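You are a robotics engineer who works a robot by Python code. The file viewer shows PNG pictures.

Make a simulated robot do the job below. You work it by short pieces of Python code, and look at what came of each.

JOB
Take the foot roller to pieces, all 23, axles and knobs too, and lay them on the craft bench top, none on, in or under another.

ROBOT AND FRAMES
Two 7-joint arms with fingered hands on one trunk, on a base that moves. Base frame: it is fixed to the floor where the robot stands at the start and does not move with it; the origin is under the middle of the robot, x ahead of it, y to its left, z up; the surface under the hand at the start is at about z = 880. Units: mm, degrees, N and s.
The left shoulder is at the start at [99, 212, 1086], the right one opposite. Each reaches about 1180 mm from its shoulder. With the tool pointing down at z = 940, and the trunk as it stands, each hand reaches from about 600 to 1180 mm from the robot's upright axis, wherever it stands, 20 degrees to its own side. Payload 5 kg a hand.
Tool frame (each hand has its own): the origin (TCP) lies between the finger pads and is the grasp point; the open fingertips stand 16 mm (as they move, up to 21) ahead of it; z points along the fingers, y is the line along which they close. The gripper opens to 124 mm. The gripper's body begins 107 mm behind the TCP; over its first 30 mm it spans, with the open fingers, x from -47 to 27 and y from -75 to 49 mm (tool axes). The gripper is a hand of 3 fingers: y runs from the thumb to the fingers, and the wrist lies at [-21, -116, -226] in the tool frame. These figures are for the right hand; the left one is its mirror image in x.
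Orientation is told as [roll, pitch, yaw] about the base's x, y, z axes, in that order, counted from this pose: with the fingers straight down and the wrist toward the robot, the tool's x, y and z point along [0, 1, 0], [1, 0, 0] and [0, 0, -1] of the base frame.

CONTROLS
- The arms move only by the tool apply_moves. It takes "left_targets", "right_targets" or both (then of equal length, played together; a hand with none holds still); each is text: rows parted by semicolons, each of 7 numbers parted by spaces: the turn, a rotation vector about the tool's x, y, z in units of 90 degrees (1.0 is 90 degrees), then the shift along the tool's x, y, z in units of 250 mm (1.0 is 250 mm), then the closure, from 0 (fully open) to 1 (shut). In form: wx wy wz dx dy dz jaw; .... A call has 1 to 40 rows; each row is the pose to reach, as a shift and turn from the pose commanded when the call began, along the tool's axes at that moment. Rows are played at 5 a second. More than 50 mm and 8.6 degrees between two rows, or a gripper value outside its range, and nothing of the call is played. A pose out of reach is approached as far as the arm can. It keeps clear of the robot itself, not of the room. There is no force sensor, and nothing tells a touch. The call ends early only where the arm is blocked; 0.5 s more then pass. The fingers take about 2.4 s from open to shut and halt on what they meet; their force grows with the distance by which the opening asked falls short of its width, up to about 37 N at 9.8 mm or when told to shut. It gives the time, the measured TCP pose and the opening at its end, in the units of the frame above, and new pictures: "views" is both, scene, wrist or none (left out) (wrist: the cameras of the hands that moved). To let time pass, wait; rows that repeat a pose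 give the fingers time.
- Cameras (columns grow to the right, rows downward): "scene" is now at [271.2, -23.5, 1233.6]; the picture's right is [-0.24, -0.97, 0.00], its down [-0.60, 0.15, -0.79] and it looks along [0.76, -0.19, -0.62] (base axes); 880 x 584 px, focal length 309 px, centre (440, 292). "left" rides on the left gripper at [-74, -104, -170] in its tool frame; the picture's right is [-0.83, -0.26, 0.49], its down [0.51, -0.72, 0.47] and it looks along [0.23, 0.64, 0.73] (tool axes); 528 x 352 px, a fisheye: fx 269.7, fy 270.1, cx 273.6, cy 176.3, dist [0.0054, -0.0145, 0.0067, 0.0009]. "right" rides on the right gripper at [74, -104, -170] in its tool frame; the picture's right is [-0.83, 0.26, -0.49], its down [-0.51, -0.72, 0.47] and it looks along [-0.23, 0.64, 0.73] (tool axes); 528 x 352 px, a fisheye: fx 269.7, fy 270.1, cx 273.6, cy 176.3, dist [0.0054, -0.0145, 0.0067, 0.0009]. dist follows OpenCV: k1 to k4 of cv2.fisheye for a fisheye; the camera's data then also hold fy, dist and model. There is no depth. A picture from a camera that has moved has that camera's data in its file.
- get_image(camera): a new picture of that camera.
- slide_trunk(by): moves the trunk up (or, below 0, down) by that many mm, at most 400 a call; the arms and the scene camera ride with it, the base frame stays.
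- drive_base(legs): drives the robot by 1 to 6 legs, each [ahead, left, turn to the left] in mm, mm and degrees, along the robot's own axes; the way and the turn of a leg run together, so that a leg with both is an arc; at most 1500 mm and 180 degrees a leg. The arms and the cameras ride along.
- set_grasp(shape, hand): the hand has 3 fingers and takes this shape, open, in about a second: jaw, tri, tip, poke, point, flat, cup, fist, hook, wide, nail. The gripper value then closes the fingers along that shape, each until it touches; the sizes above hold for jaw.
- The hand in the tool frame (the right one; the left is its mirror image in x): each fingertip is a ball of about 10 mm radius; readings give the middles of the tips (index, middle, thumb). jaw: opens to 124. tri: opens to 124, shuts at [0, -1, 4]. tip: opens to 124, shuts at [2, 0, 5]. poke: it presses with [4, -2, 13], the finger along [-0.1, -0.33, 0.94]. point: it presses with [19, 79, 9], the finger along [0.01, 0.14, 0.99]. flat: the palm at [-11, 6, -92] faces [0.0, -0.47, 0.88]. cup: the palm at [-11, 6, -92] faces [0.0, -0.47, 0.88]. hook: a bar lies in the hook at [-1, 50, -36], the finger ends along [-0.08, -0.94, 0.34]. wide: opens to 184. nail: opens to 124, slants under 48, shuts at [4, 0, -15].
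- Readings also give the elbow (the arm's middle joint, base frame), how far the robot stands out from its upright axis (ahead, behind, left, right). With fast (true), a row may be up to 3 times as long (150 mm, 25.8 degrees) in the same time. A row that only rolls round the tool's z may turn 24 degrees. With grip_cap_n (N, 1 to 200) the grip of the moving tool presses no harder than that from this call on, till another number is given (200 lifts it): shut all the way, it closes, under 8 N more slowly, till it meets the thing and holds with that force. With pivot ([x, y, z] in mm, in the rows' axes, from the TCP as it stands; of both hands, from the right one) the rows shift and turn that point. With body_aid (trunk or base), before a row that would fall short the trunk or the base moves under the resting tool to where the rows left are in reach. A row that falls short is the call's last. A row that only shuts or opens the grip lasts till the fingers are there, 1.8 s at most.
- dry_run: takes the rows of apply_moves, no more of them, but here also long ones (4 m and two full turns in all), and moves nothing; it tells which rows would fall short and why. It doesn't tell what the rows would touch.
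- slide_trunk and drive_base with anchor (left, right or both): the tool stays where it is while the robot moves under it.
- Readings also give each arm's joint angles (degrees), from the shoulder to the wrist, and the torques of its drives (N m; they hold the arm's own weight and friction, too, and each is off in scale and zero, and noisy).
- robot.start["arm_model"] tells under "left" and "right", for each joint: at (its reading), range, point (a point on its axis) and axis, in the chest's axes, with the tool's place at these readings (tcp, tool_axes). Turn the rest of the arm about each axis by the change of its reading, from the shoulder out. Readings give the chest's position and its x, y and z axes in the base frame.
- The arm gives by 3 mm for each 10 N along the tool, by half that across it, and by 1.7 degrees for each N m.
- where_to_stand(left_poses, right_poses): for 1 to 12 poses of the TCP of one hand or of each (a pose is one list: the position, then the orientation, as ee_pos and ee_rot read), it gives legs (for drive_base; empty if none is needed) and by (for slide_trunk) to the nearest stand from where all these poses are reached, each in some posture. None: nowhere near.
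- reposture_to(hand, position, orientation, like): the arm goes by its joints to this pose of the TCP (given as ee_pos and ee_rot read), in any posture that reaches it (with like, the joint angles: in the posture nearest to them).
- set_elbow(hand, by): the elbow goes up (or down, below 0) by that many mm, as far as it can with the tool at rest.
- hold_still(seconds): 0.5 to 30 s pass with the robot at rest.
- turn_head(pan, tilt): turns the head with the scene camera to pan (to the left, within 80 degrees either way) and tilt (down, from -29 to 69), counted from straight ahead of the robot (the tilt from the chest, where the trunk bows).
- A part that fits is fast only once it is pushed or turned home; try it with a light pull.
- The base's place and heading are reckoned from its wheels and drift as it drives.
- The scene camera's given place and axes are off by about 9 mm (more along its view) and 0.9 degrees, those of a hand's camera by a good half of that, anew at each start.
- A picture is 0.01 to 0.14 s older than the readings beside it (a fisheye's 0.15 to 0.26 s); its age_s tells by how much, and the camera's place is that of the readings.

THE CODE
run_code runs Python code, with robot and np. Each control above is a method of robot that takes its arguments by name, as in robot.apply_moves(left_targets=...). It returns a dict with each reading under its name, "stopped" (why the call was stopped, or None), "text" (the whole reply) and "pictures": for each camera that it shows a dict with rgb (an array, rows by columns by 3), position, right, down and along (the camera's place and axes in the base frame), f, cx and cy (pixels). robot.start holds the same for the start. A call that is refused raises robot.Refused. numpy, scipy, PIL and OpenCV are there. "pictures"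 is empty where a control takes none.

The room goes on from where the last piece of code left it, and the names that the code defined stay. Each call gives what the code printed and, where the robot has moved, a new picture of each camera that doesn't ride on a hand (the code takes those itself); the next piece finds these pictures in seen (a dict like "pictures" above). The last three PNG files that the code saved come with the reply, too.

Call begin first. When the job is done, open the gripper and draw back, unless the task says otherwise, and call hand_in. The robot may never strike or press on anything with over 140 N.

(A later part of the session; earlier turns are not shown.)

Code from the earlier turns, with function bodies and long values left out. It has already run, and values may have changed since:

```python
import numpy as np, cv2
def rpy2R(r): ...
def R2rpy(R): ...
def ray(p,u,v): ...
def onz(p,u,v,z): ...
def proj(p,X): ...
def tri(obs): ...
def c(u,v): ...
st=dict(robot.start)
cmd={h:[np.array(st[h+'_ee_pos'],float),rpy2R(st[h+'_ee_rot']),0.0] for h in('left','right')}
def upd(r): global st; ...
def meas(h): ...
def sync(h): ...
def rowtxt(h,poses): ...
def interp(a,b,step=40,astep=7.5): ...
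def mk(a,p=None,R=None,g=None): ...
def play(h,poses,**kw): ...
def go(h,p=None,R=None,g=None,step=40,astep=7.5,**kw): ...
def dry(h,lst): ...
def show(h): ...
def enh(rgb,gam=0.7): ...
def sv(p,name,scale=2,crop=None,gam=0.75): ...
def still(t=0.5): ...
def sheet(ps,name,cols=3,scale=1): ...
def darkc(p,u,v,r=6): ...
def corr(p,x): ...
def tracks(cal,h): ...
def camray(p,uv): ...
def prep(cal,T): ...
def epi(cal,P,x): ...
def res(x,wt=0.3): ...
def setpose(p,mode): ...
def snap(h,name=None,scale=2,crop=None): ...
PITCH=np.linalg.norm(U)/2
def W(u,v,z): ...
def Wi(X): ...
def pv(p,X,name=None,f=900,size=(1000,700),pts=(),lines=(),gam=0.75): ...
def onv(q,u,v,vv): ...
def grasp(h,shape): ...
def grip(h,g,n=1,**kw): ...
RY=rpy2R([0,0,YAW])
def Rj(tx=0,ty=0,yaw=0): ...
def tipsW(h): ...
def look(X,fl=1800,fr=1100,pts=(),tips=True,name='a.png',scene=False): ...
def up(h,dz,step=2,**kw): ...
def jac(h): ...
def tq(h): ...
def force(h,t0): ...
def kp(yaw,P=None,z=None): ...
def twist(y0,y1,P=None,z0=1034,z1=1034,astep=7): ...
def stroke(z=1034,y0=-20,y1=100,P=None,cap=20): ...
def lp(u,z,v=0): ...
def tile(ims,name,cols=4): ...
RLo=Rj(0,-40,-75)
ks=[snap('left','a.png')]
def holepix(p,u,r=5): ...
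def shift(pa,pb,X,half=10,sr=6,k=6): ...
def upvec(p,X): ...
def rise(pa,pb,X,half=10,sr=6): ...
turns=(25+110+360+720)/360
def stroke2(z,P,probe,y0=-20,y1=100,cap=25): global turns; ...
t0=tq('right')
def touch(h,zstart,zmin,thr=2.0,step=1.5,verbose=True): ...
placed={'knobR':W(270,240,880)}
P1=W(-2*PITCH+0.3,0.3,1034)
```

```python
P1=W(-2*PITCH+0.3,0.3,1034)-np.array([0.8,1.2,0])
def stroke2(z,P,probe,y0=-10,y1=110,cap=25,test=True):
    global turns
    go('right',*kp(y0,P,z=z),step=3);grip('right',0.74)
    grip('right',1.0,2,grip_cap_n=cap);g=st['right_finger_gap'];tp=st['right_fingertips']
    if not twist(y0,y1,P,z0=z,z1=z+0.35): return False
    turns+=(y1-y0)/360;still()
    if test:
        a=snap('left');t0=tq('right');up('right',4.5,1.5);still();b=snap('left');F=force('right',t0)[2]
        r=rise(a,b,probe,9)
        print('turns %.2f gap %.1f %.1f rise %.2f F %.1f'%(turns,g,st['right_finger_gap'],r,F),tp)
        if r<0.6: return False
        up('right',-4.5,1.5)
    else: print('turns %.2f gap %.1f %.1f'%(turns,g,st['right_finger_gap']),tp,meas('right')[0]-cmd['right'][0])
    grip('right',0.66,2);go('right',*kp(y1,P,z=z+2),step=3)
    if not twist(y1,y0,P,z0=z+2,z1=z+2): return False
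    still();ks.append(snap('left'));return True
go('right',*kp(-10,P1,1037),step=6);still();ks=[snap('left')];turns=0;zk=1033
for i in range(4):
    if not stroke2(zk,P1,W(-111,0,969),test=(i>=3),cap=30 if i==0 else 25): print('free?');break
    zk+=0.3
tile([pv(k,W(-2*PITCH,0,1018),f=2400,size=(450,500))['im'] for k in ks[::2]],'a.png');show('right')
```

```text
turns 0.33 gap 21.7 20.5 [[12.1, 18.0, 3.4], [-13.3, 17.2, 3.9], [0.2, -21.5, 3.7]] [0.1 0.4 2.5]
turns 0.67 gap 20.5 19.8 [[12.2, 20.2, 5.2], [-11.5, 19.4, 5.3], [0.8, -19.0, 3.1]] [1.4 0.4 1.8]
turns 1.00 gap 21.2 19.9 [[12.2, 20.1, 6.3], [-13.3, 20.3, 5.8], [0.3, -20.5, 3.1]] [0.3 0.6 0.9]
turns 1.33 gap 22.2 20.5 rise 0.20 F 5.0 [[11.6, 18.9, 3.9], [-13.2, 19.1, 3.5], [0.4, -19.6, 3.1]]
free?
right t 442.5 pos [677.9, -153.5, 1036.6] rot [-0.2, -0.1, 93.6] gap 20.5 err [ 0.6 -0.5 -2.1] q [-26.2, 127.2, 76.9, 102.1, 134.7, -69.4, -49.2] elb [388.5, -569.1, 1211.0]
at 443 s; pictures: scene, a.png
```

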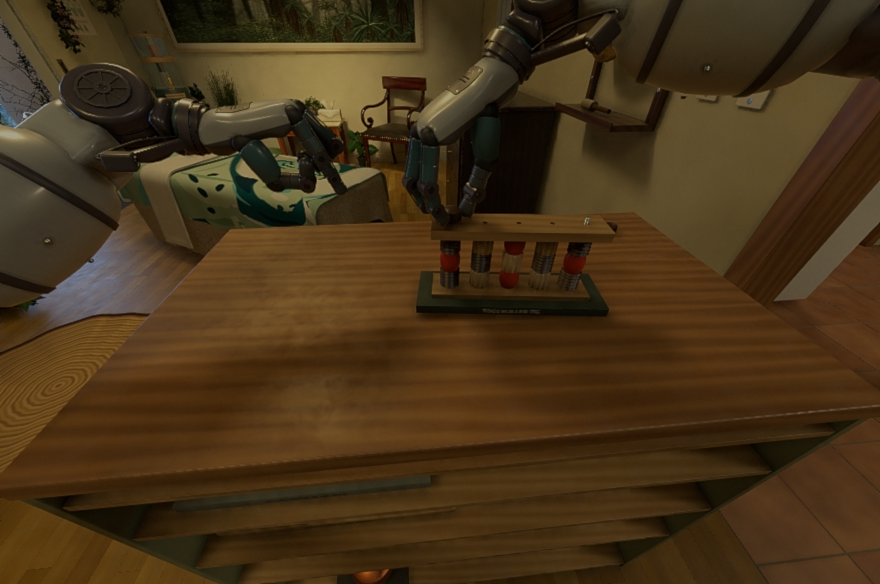

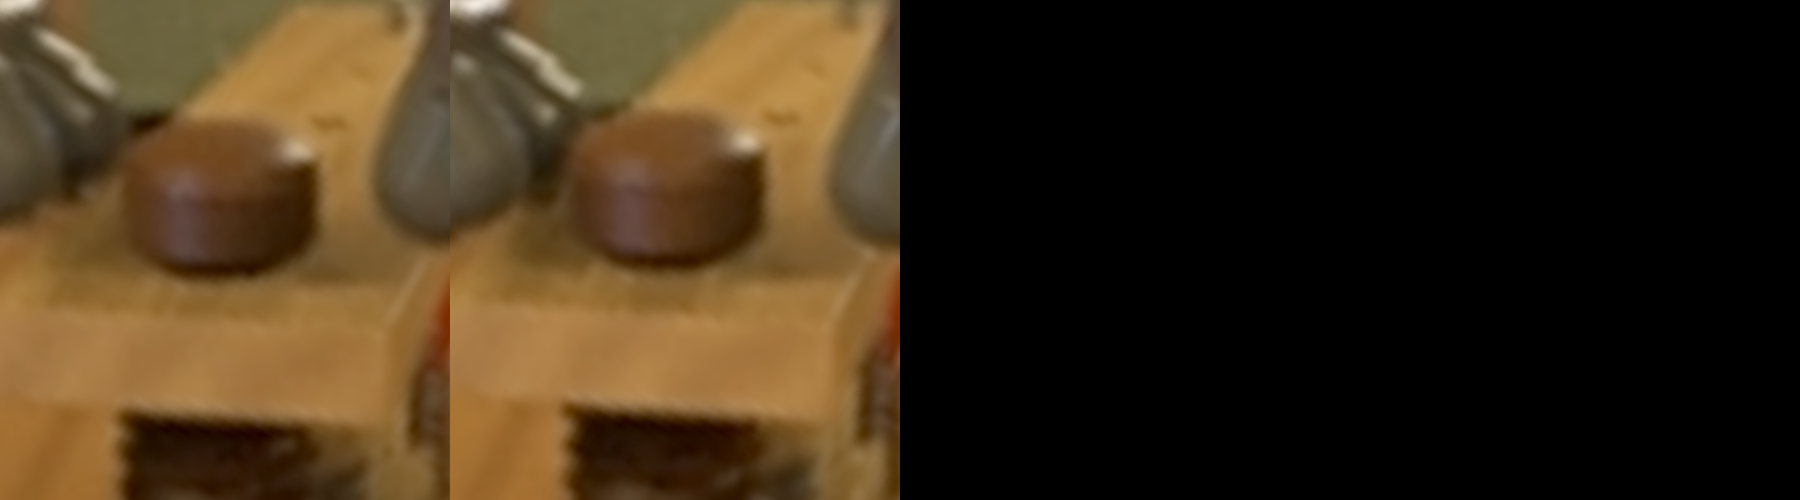

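```python
def stroke2(z,P,probe,y0=-10,y1=110,cap=25,test=True):
    global turns
    go('right',*kp(y0,P,z=z),step=3);grip('right',0.74)
    grip('right',1.0,2,grip_cap_n=cap);g=st['right_finger_gap']
    if not twist(y0,y1,P,z0=z,z1=z+0.35): return False
    turns+=(y1-y0)/360;still()
    a=snap('left');t0=tq('right');up('right',4.5,1.5);still();b=snap('left');F=force('right',t0)[2]
    r=rise(a,b,probe,9)
    print('turns %.2f gap %.1f %.1f rise %.2f F %.1f'%(turns,g,st['right_finger_gap'],r,F))
    if r<0.6 and F<1.7: return False
    up('right',-4.5,1.5)
    grip('right',0.66,2);go('right',*kp(y1,P,z=z+2),step=3)
    if not twist(y1,y0,P,z0=z+2,z1=z+2): return False
    still();ks.append(snap('left'));return True
up('right',-4.5,1.5);grip('right',0.66,2);go('right',*kp(110,P1,z=1036),step=3);twist(110,-10,P1,1036,1036);zk=1034
for i in range(6):
    if not stroke2(zk,P1,W(-111,0,969)): print('free?');break
    zk+=0.33
tile([pv(k,W(-2*PITCH,0,1018),f=2400,size=(450,500))['im'] for k in (ks[0],ks[-4],ks[-2],ks[-1])],'a.png');show('right')
```

```text
turns 1.67 gap 20.7 18.5 rise 0.65 F 5.0
turns 2.00 gap 18.1 18.2 rise 1.41 F 3.8
turns 2.33 gap 19.6 18.4 rise 1.83 F 5.8
turns 2.67 gap 20.6 20.2 rise 0.95 F 5.2
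turns 3.00 gap 20.8 18.8 rise 1.18 F 5.3
turns 3.33 gap 21.8 19.6 rise 1.94 F 6.3
right t 549.0 pos [676.4, -149.3, 1038.1] rot [-0.1, -0.1, -26.5] gap 42.8 err [0.3 1.9 0.5] q [-2.2, 139.9, 56.0, 122.1, 86.1, -79.3, 100.9] elb [360.5, -495.6, 1361.0]
at 549 s; pictures: scene, a.png
```

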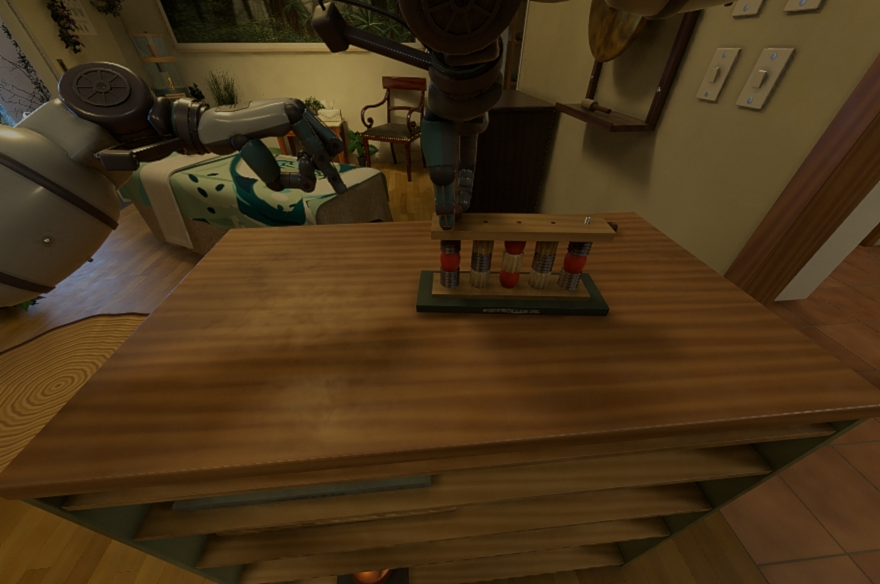

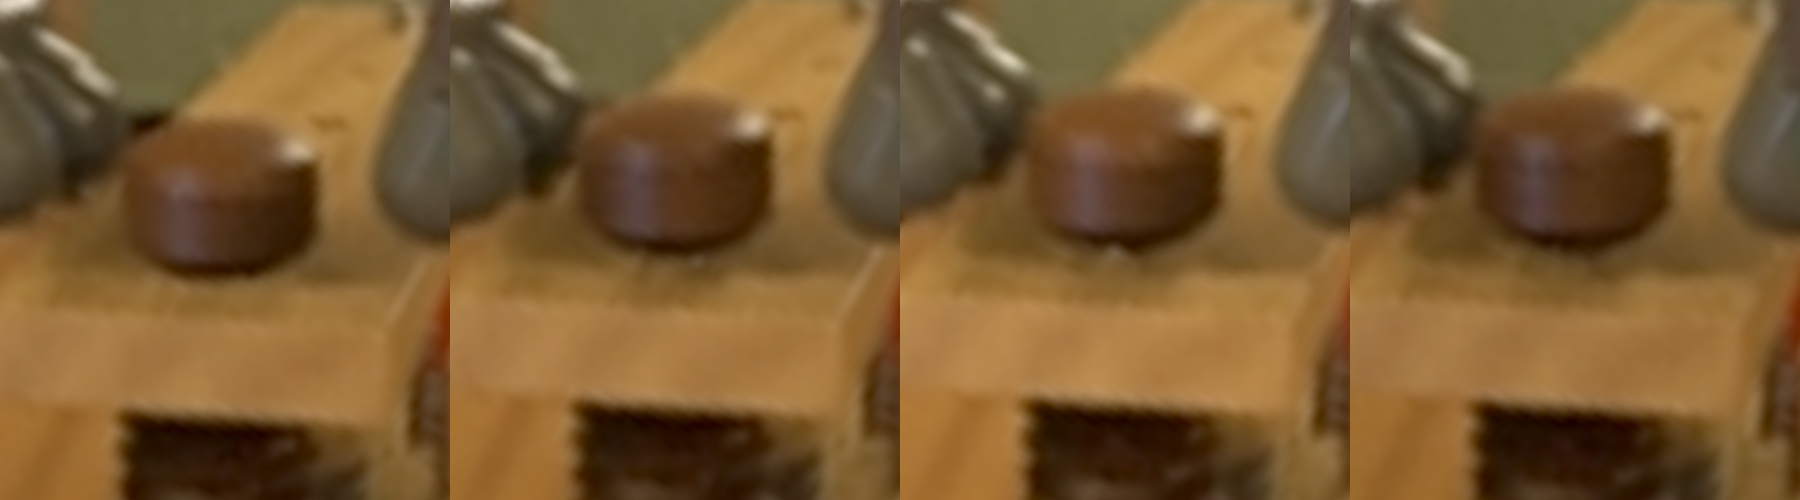

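```python
free=False
for i in range(6):
    if not stroke2(zk,P1,W(-111,0,969)): print('free?');free=True;break
    zk+=0.33
if free:
    t0=tq('right');up('right',4,1.5);still();print(force('right',t0),st['right_finger_gap'])
look(W(-2*PITCH,0,1030),fl=1400,fr=1200,scene=True,name='a.png');show('right')
```

```text
turns 3.67 gap 22.0 20.9 rise 1.39 F 5.7
turns 4.00 gap 22.0 20.1 rise 0.00 F -0.1
free?
[ 0.3 -0.  -0.1] 20.1
right t 576.6 pos [677.7, -151.9, 1046.0] rot [-0.1, -0.1, 93.3] gap 20.1 err [0.4 1.1 0.8] q [-26.1, 127.4, 77.1, 101.7, 134.9, -69.7, -48.8] elb [386.7, -568.9, 1217.0]
at 577 s; pictures: scene, a.png
```

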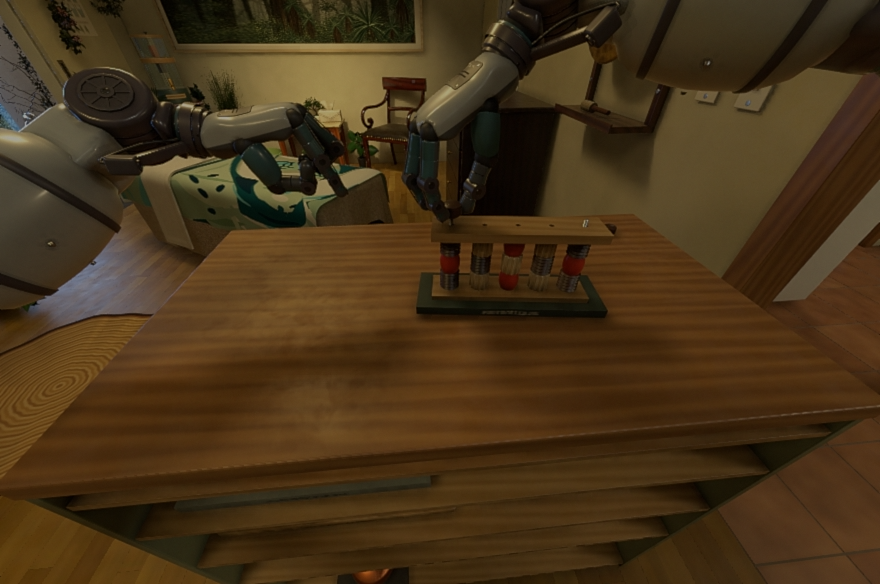

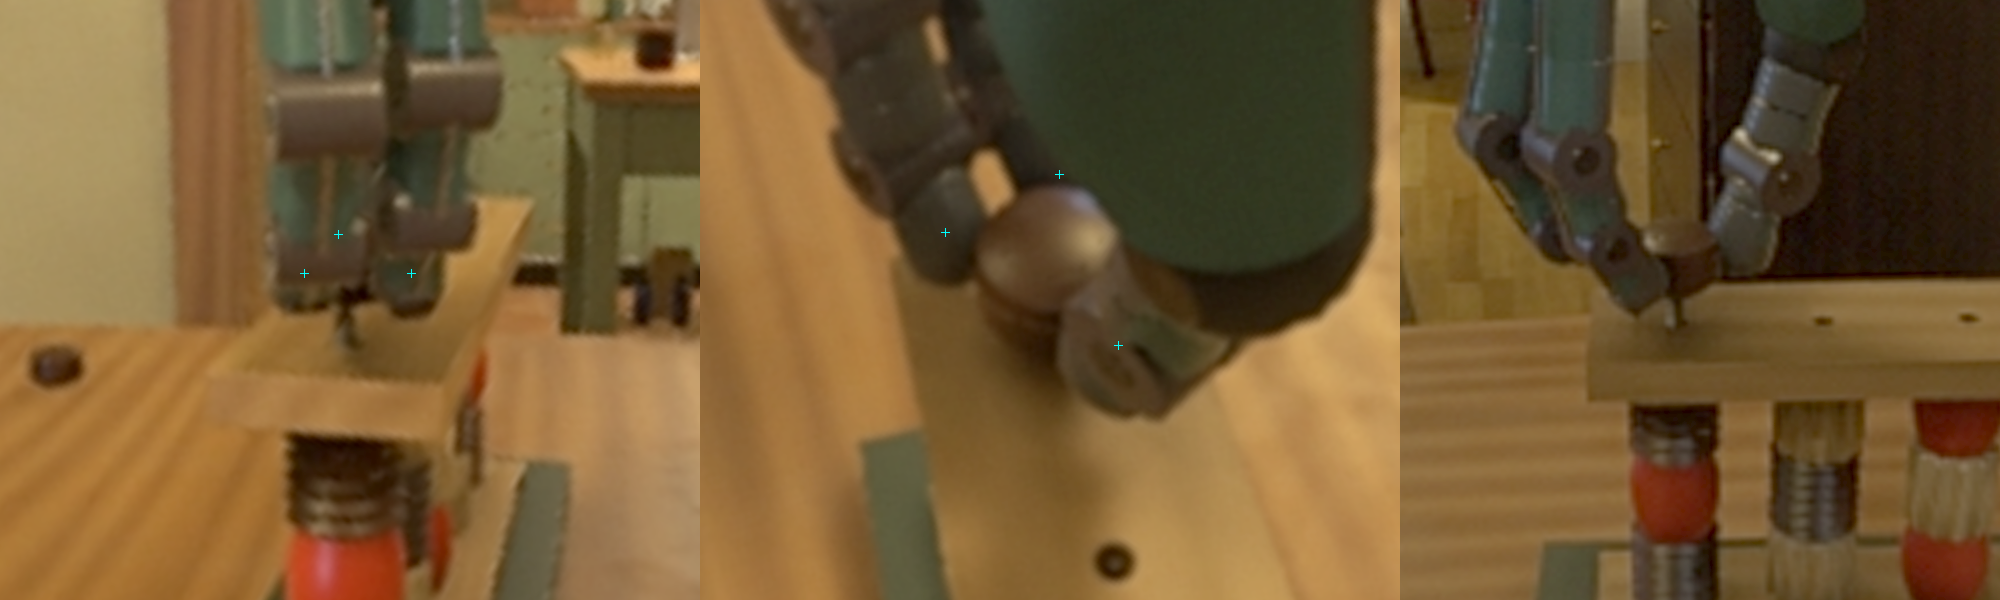

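```python
up('right',12,3);up('right',30,10);go('right',R=RY,astep=7)
go('right',W(270,160,1085),RY,step=35);go('right',W(270,160,930),RY,step=25)
print(touch('right',900,888))
up('right',1,1);grip('right',0.8,1);grip('right',0.64,2);up('right',20,5);up('right',60,20);still()
pv(snap('right'),W(270,190,890),'a.png',f=900,size=(700,500))
placed['knobL']=W(270,160,880)
go('right',W(270,160,1090),RY,step=30);grip('right',0.36)
go('right',W(0,0,1090),RY,step=40);go('right',W(0,0,1060),RY,step=15);still();show('right')
look(W(0,0,1016),fl=1200,fr=700,scene=True,name='b.png',pts=[W(u*PITCH,0,1016) for u in range(-2,3)]);
```

```text
(898.5 896.4 0.1) (897.0 896.7 0.1) (895.5 896.2 -1.0) (894.0 896.1 -2.6)
True
right t 604.9 pos [652.7, -241.4, 1060.9] rot [-0.1, -0.1, -16.6] gap 80.6 err [2.6 1.4 0.9] q [6.7, 126.0, 48.8, 126.1, 85.3, -74.0, 81.9] elb [274.9, -582.8, 1327.3]
at 605 s; pictures: scene, a.png, b.png
```

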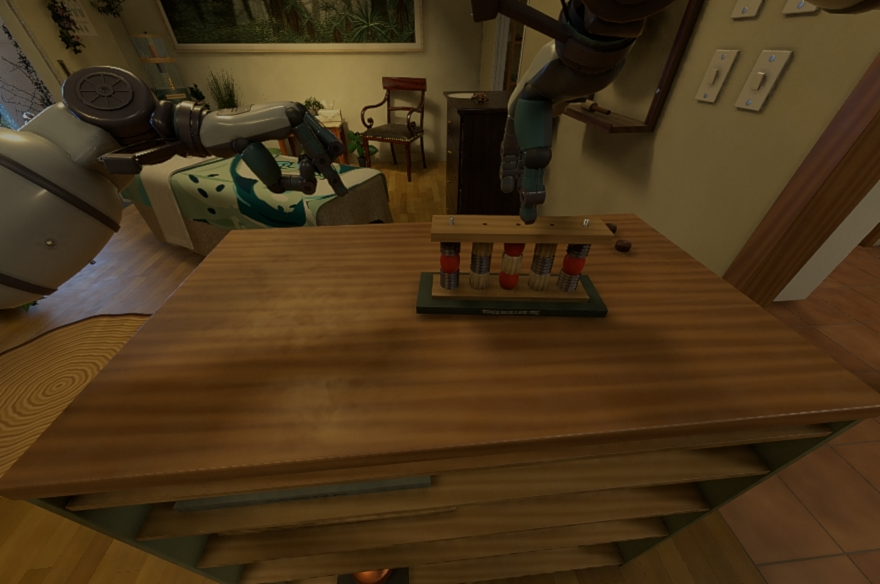

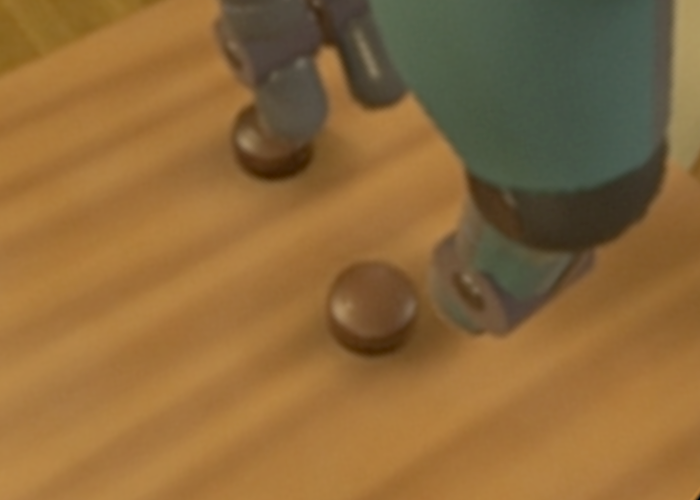

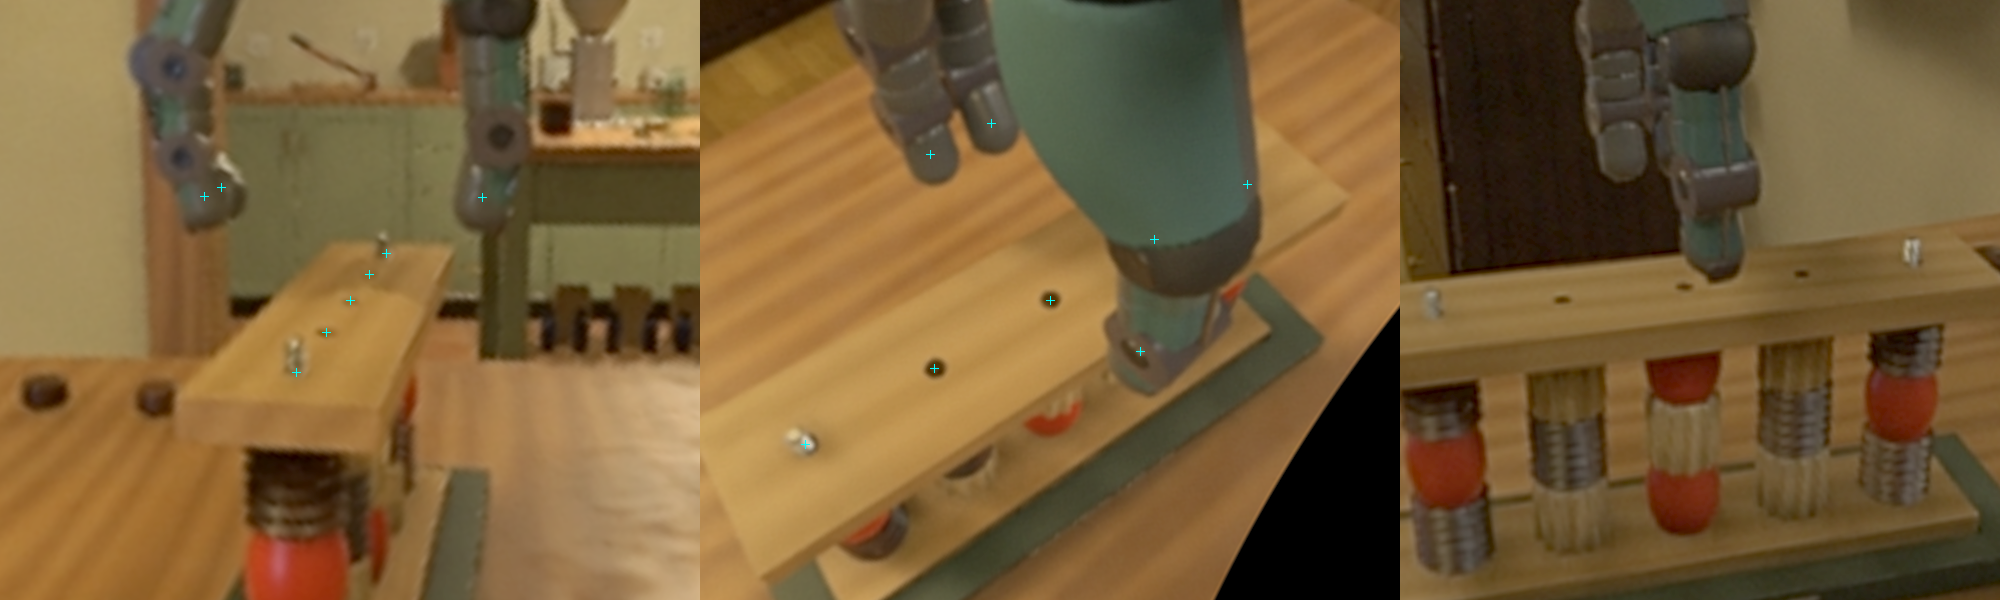

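```python
BIAS=np.array([1.0,1.3,0.8])
go('right',W(0,0,1016.5)-BIAS,Rj(0,-1.5,0),step=10);still();show('right')
grip('right',0.48,1);grip('right',1.0,3,grip_cap_n=20);still();show('right');print(st['right_fingertips'])
look(W(0,0,1000),fl=1200,fr=700,scene=True,name='a.png')
t0=tq('right')
for i in range(4):
    up('right',2,1);still();F=force('right',t0);print(st['right_ee_pos'],F,st['right_finger_gap'])
    if F[2]>5: break
look(W(0,0,1000),fl=1200,fr=700,scene=True,name='b.png')
pv(snap('scene'),W(0,0,965),'c.png',f=2000,size=(1400,900),gam=0.6);
```

```text
right t 606.8 pos [649.8, -242.5, 1017.4] rot [-0.2, -1.5, -16.6] gap 80.6 err [0.7 1.6 1.7] q [3.7, 125.0, 47.0, 129.9, 78.3, -72.4, 87.1] elb [284.0, -588.4, 1311.9]
right t 611.0 pos [650.4, -242.0, 1014.5] rot [-0.1, -1.5, -16.5] gap 51.4 err [ 1.3  2.1 -1.2] q [3.7, 124.9, 46.9, 129.9, 78.1, -72.3, 86.9] elb [281.8, -590.5, 1310.3]
[[12.4, 35.8, 4.8], [-12.2, 36.0, 3.4], [-0.3, -36.4, 2.7]]
[650.1, -243.7, 1017.1] [0.2 0.1 0.5] 51.4
[651.4, -243.1, 1019.0] [0.5 0.2 0.1] 51.4
[649.6, -243.0, 1021.7] [ 0.4 -0.1 -0.2] 51.5
[650.3, -241.8, 1022.6] [ 0.6  0.3 -0. ] 51.5
at 616 s; pictures: scene, a.png, b.png, c.png
```

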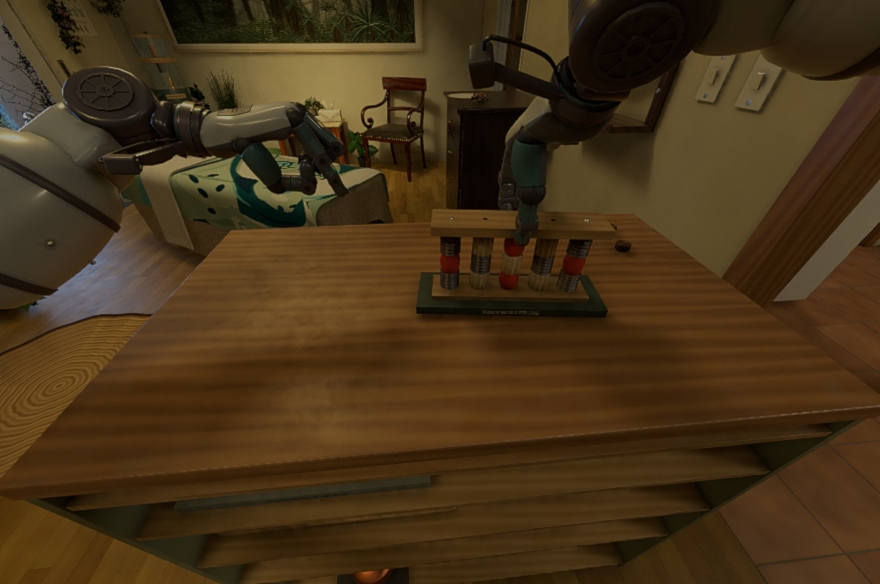

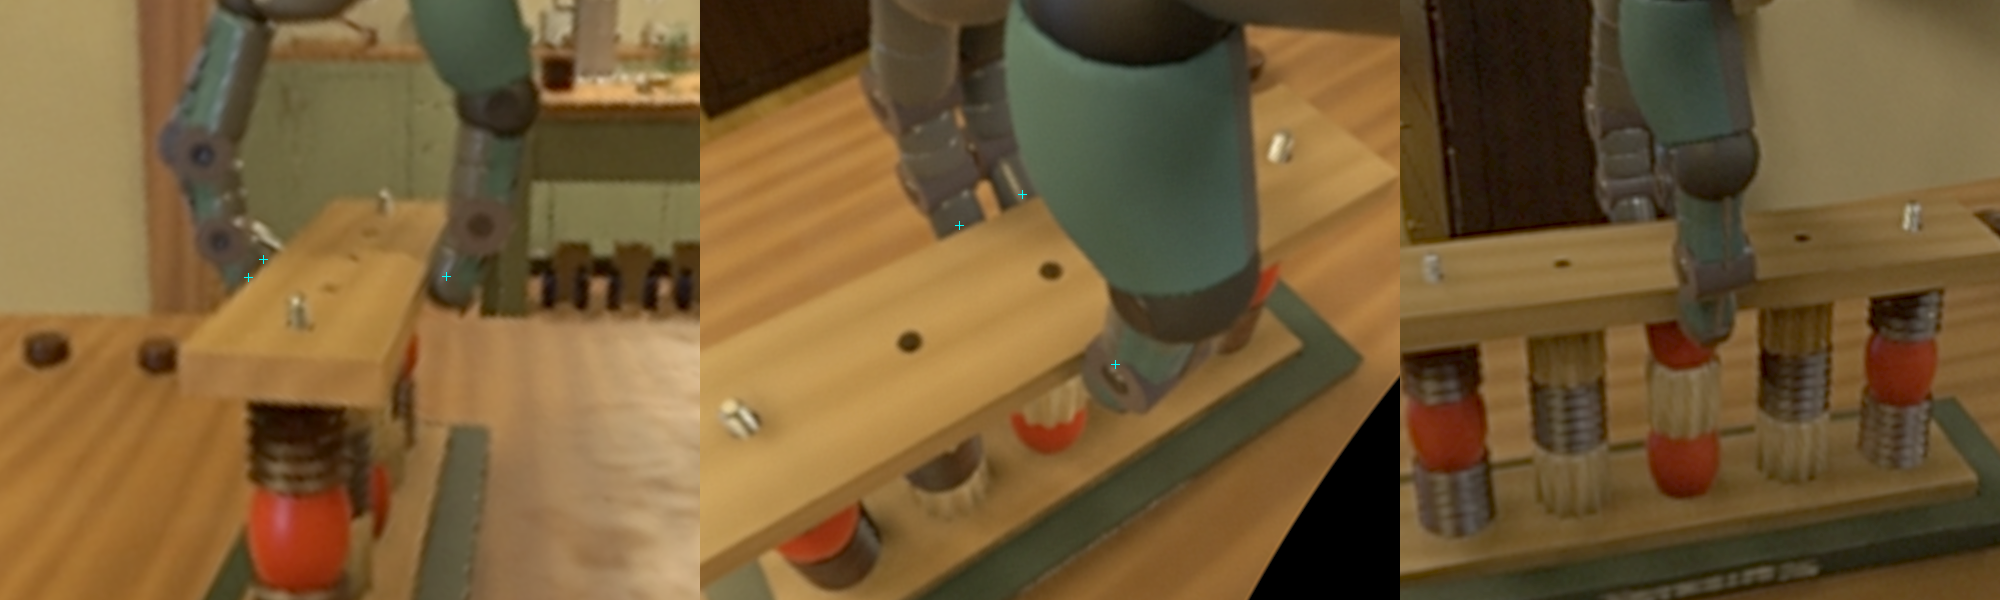

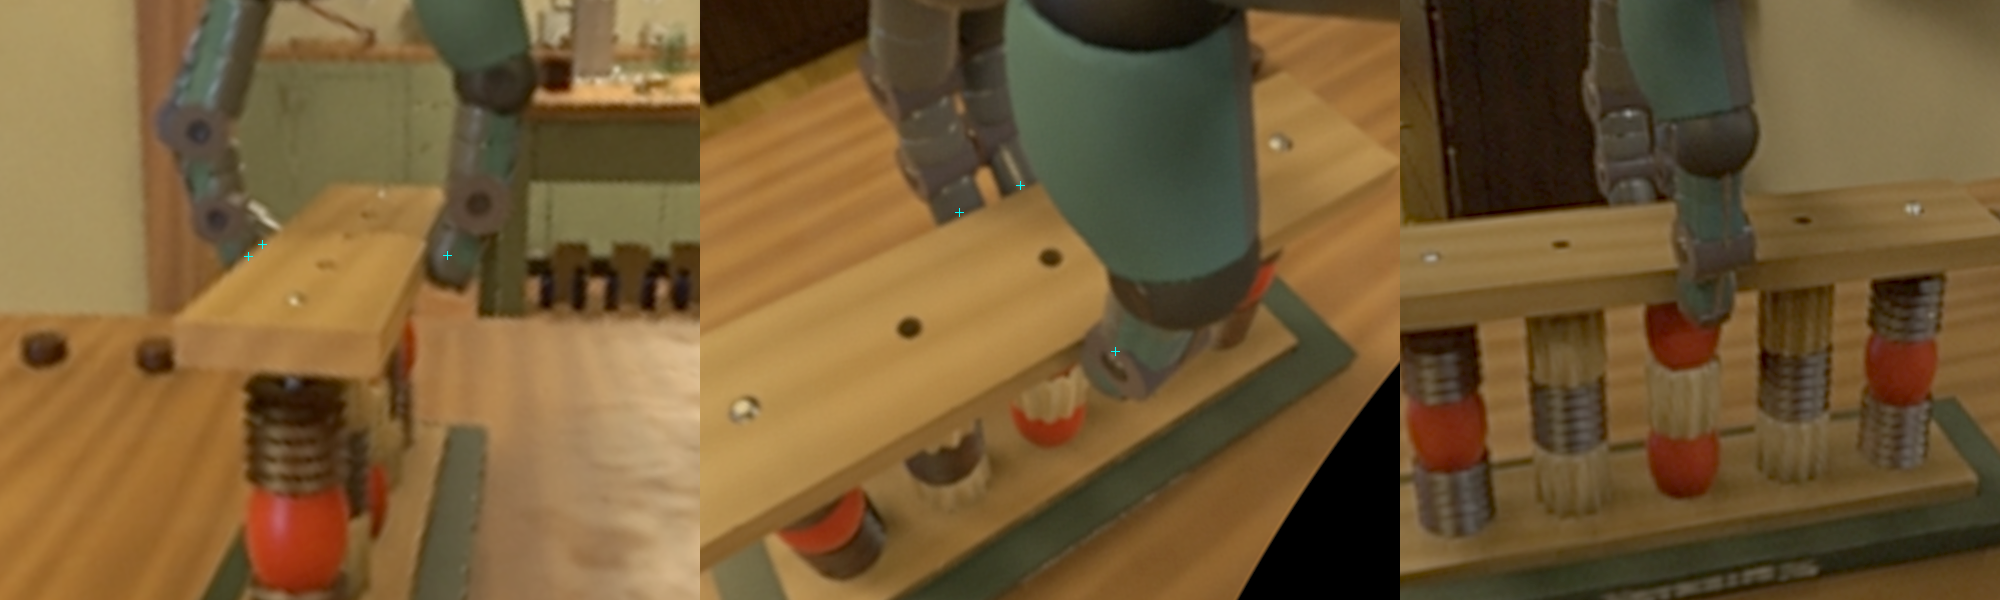

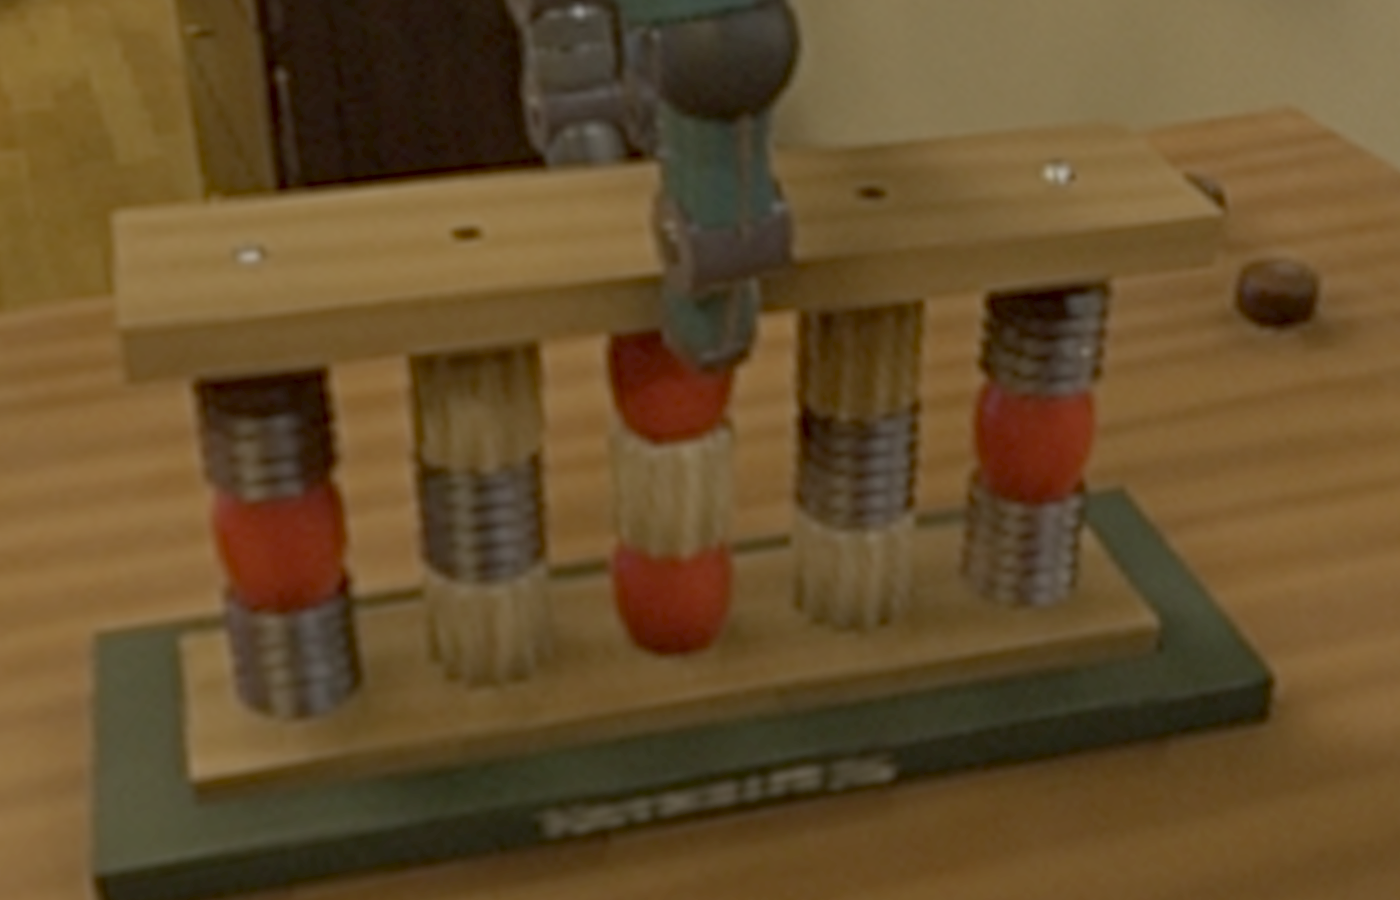

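```python
t0=tq('right')
for i in range(5):
    up('right',4,2);still();F=force('right',t0);print(st['right_ee_pos'],F,st['right_finger_gap'])
    if F[2]>4: break
else:
    up('right',30,8)
    Rr=Rj(0,-1.5,90)
    t=dry('right',[(W(300,-30,1075),Rj(0,-1.5,45)),(W(300,-30,1000),Rr),(W(300,-30,890),Rr)]);print(t)
    if 'every row' in t:
        go('right',W(300,-30,1075),Rj(0,-1.5,45),step=25,astep=5);go('right',R=Rr,astep=5);go('right',W(300,-30,930),step=20)
        print(touch('right',900,885));show('right')
look(cmd['right'][0],fl=2000,fr=700,scene=True,name='b.png');
```

```text
[650.4, -243.1, 1027.5] [ 0.5 -0.6 -0.5] 51.5
[651.3, -243.0, 1031.5] [ 0.7 -0.3 -0.4] 51.5
[650.0, -243.9, 1035.9] [ 0.9 -0.5 -0.7] 51.5
[651.0, -243.6, 1040.2] [ 0.8  0.  -0.2] 51.5
[650.8, -242.3, 1043.1] [ 1.  -0.3 -0.3] 51.5
every row is in reach
right fingertips at the last pose, as now bent (base frame): [[536.0, -483.0, 885.0], [559.0, -489.0, 886.0], [526.0, -555.0, 885.0]]
(898.5 896.7 -0.1) (897.0 896.1 -2.1)
True
right t 634.4 pos [535.6, -519.8, 896.1] rot [0.3, -1.5, 73.4] gap 51.3 err [ 0.4  1.7 -0.9] q [12.0, 79.2, 39.0, 107.2, 118.2, -86.8, -58.8] elb [100.7, -687.0, 1002.9]
at 634 s; pictures: scene, b.png
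```

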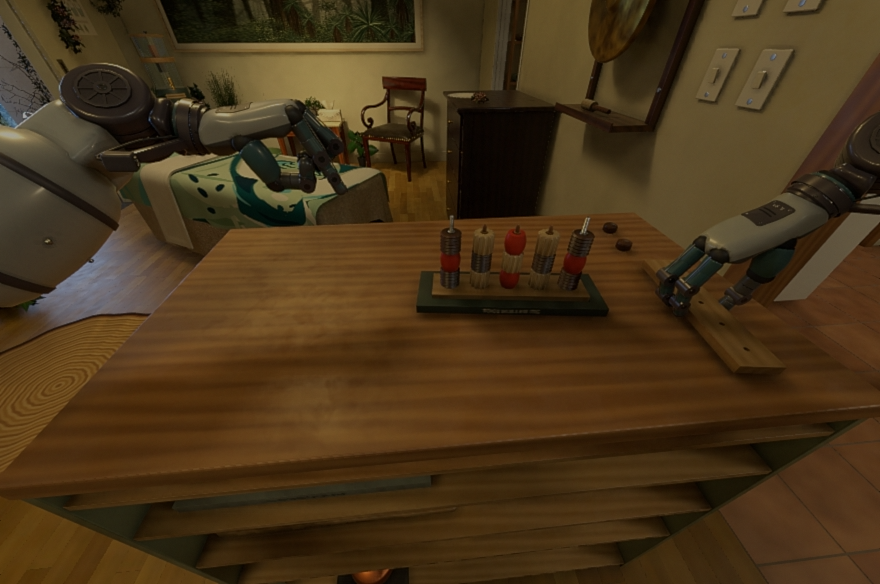

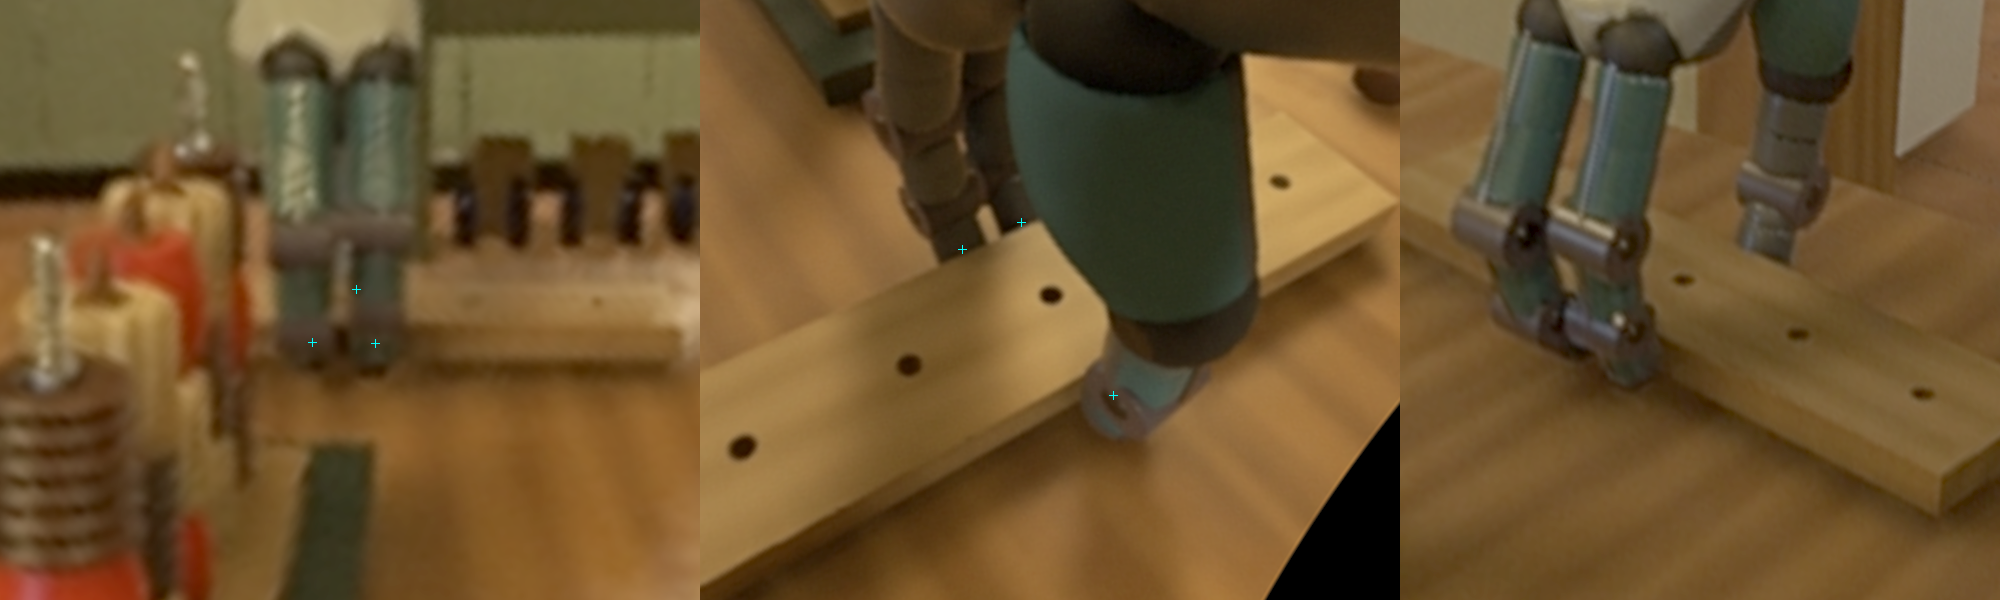

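```python
up('right',0.7,1)
grip('right',1.0,3,grip_cap_n=3);grip('right',1.0,3,grip_cap_n=1)
for g in (0.58,0.54,0.5,0.4): grip('right',g,2)
up('right',25,5);up('right',170,30);placed['rail']=W(300,-30,880)
go('right',W(150,-20,1100),Rj(0,0,30),step=35);go('right',W(60,-50,1075),Rj(0,-15,0),step=30);still();show('right')
r1=snap('right');l1=snap('left');S3=snap('scene')
pv(r1,W(0,0,990),'a.png',f=1400,size=(1400,900));pv(l1,W(-60,0,980),'b.png',f=2000,size=(900,900));pv(S3,W(0,0,965),'c.png',f=2000,size=(1400,900),gam=0.6);
```

```text
right t 647.2 pos [588.1, -283.4, 1074.3] rot [0.0, -15.0, -16.9] gap 73.9 err [ 3.1  2.5 -0.7] q [20.1, 114.6, 43.8, 141.5, 71.7, -79.7, 87.0] elb [191.1, -638.1, 1273.2]
at 647 s; pictures: scene, a.png, b.png, c.png
```

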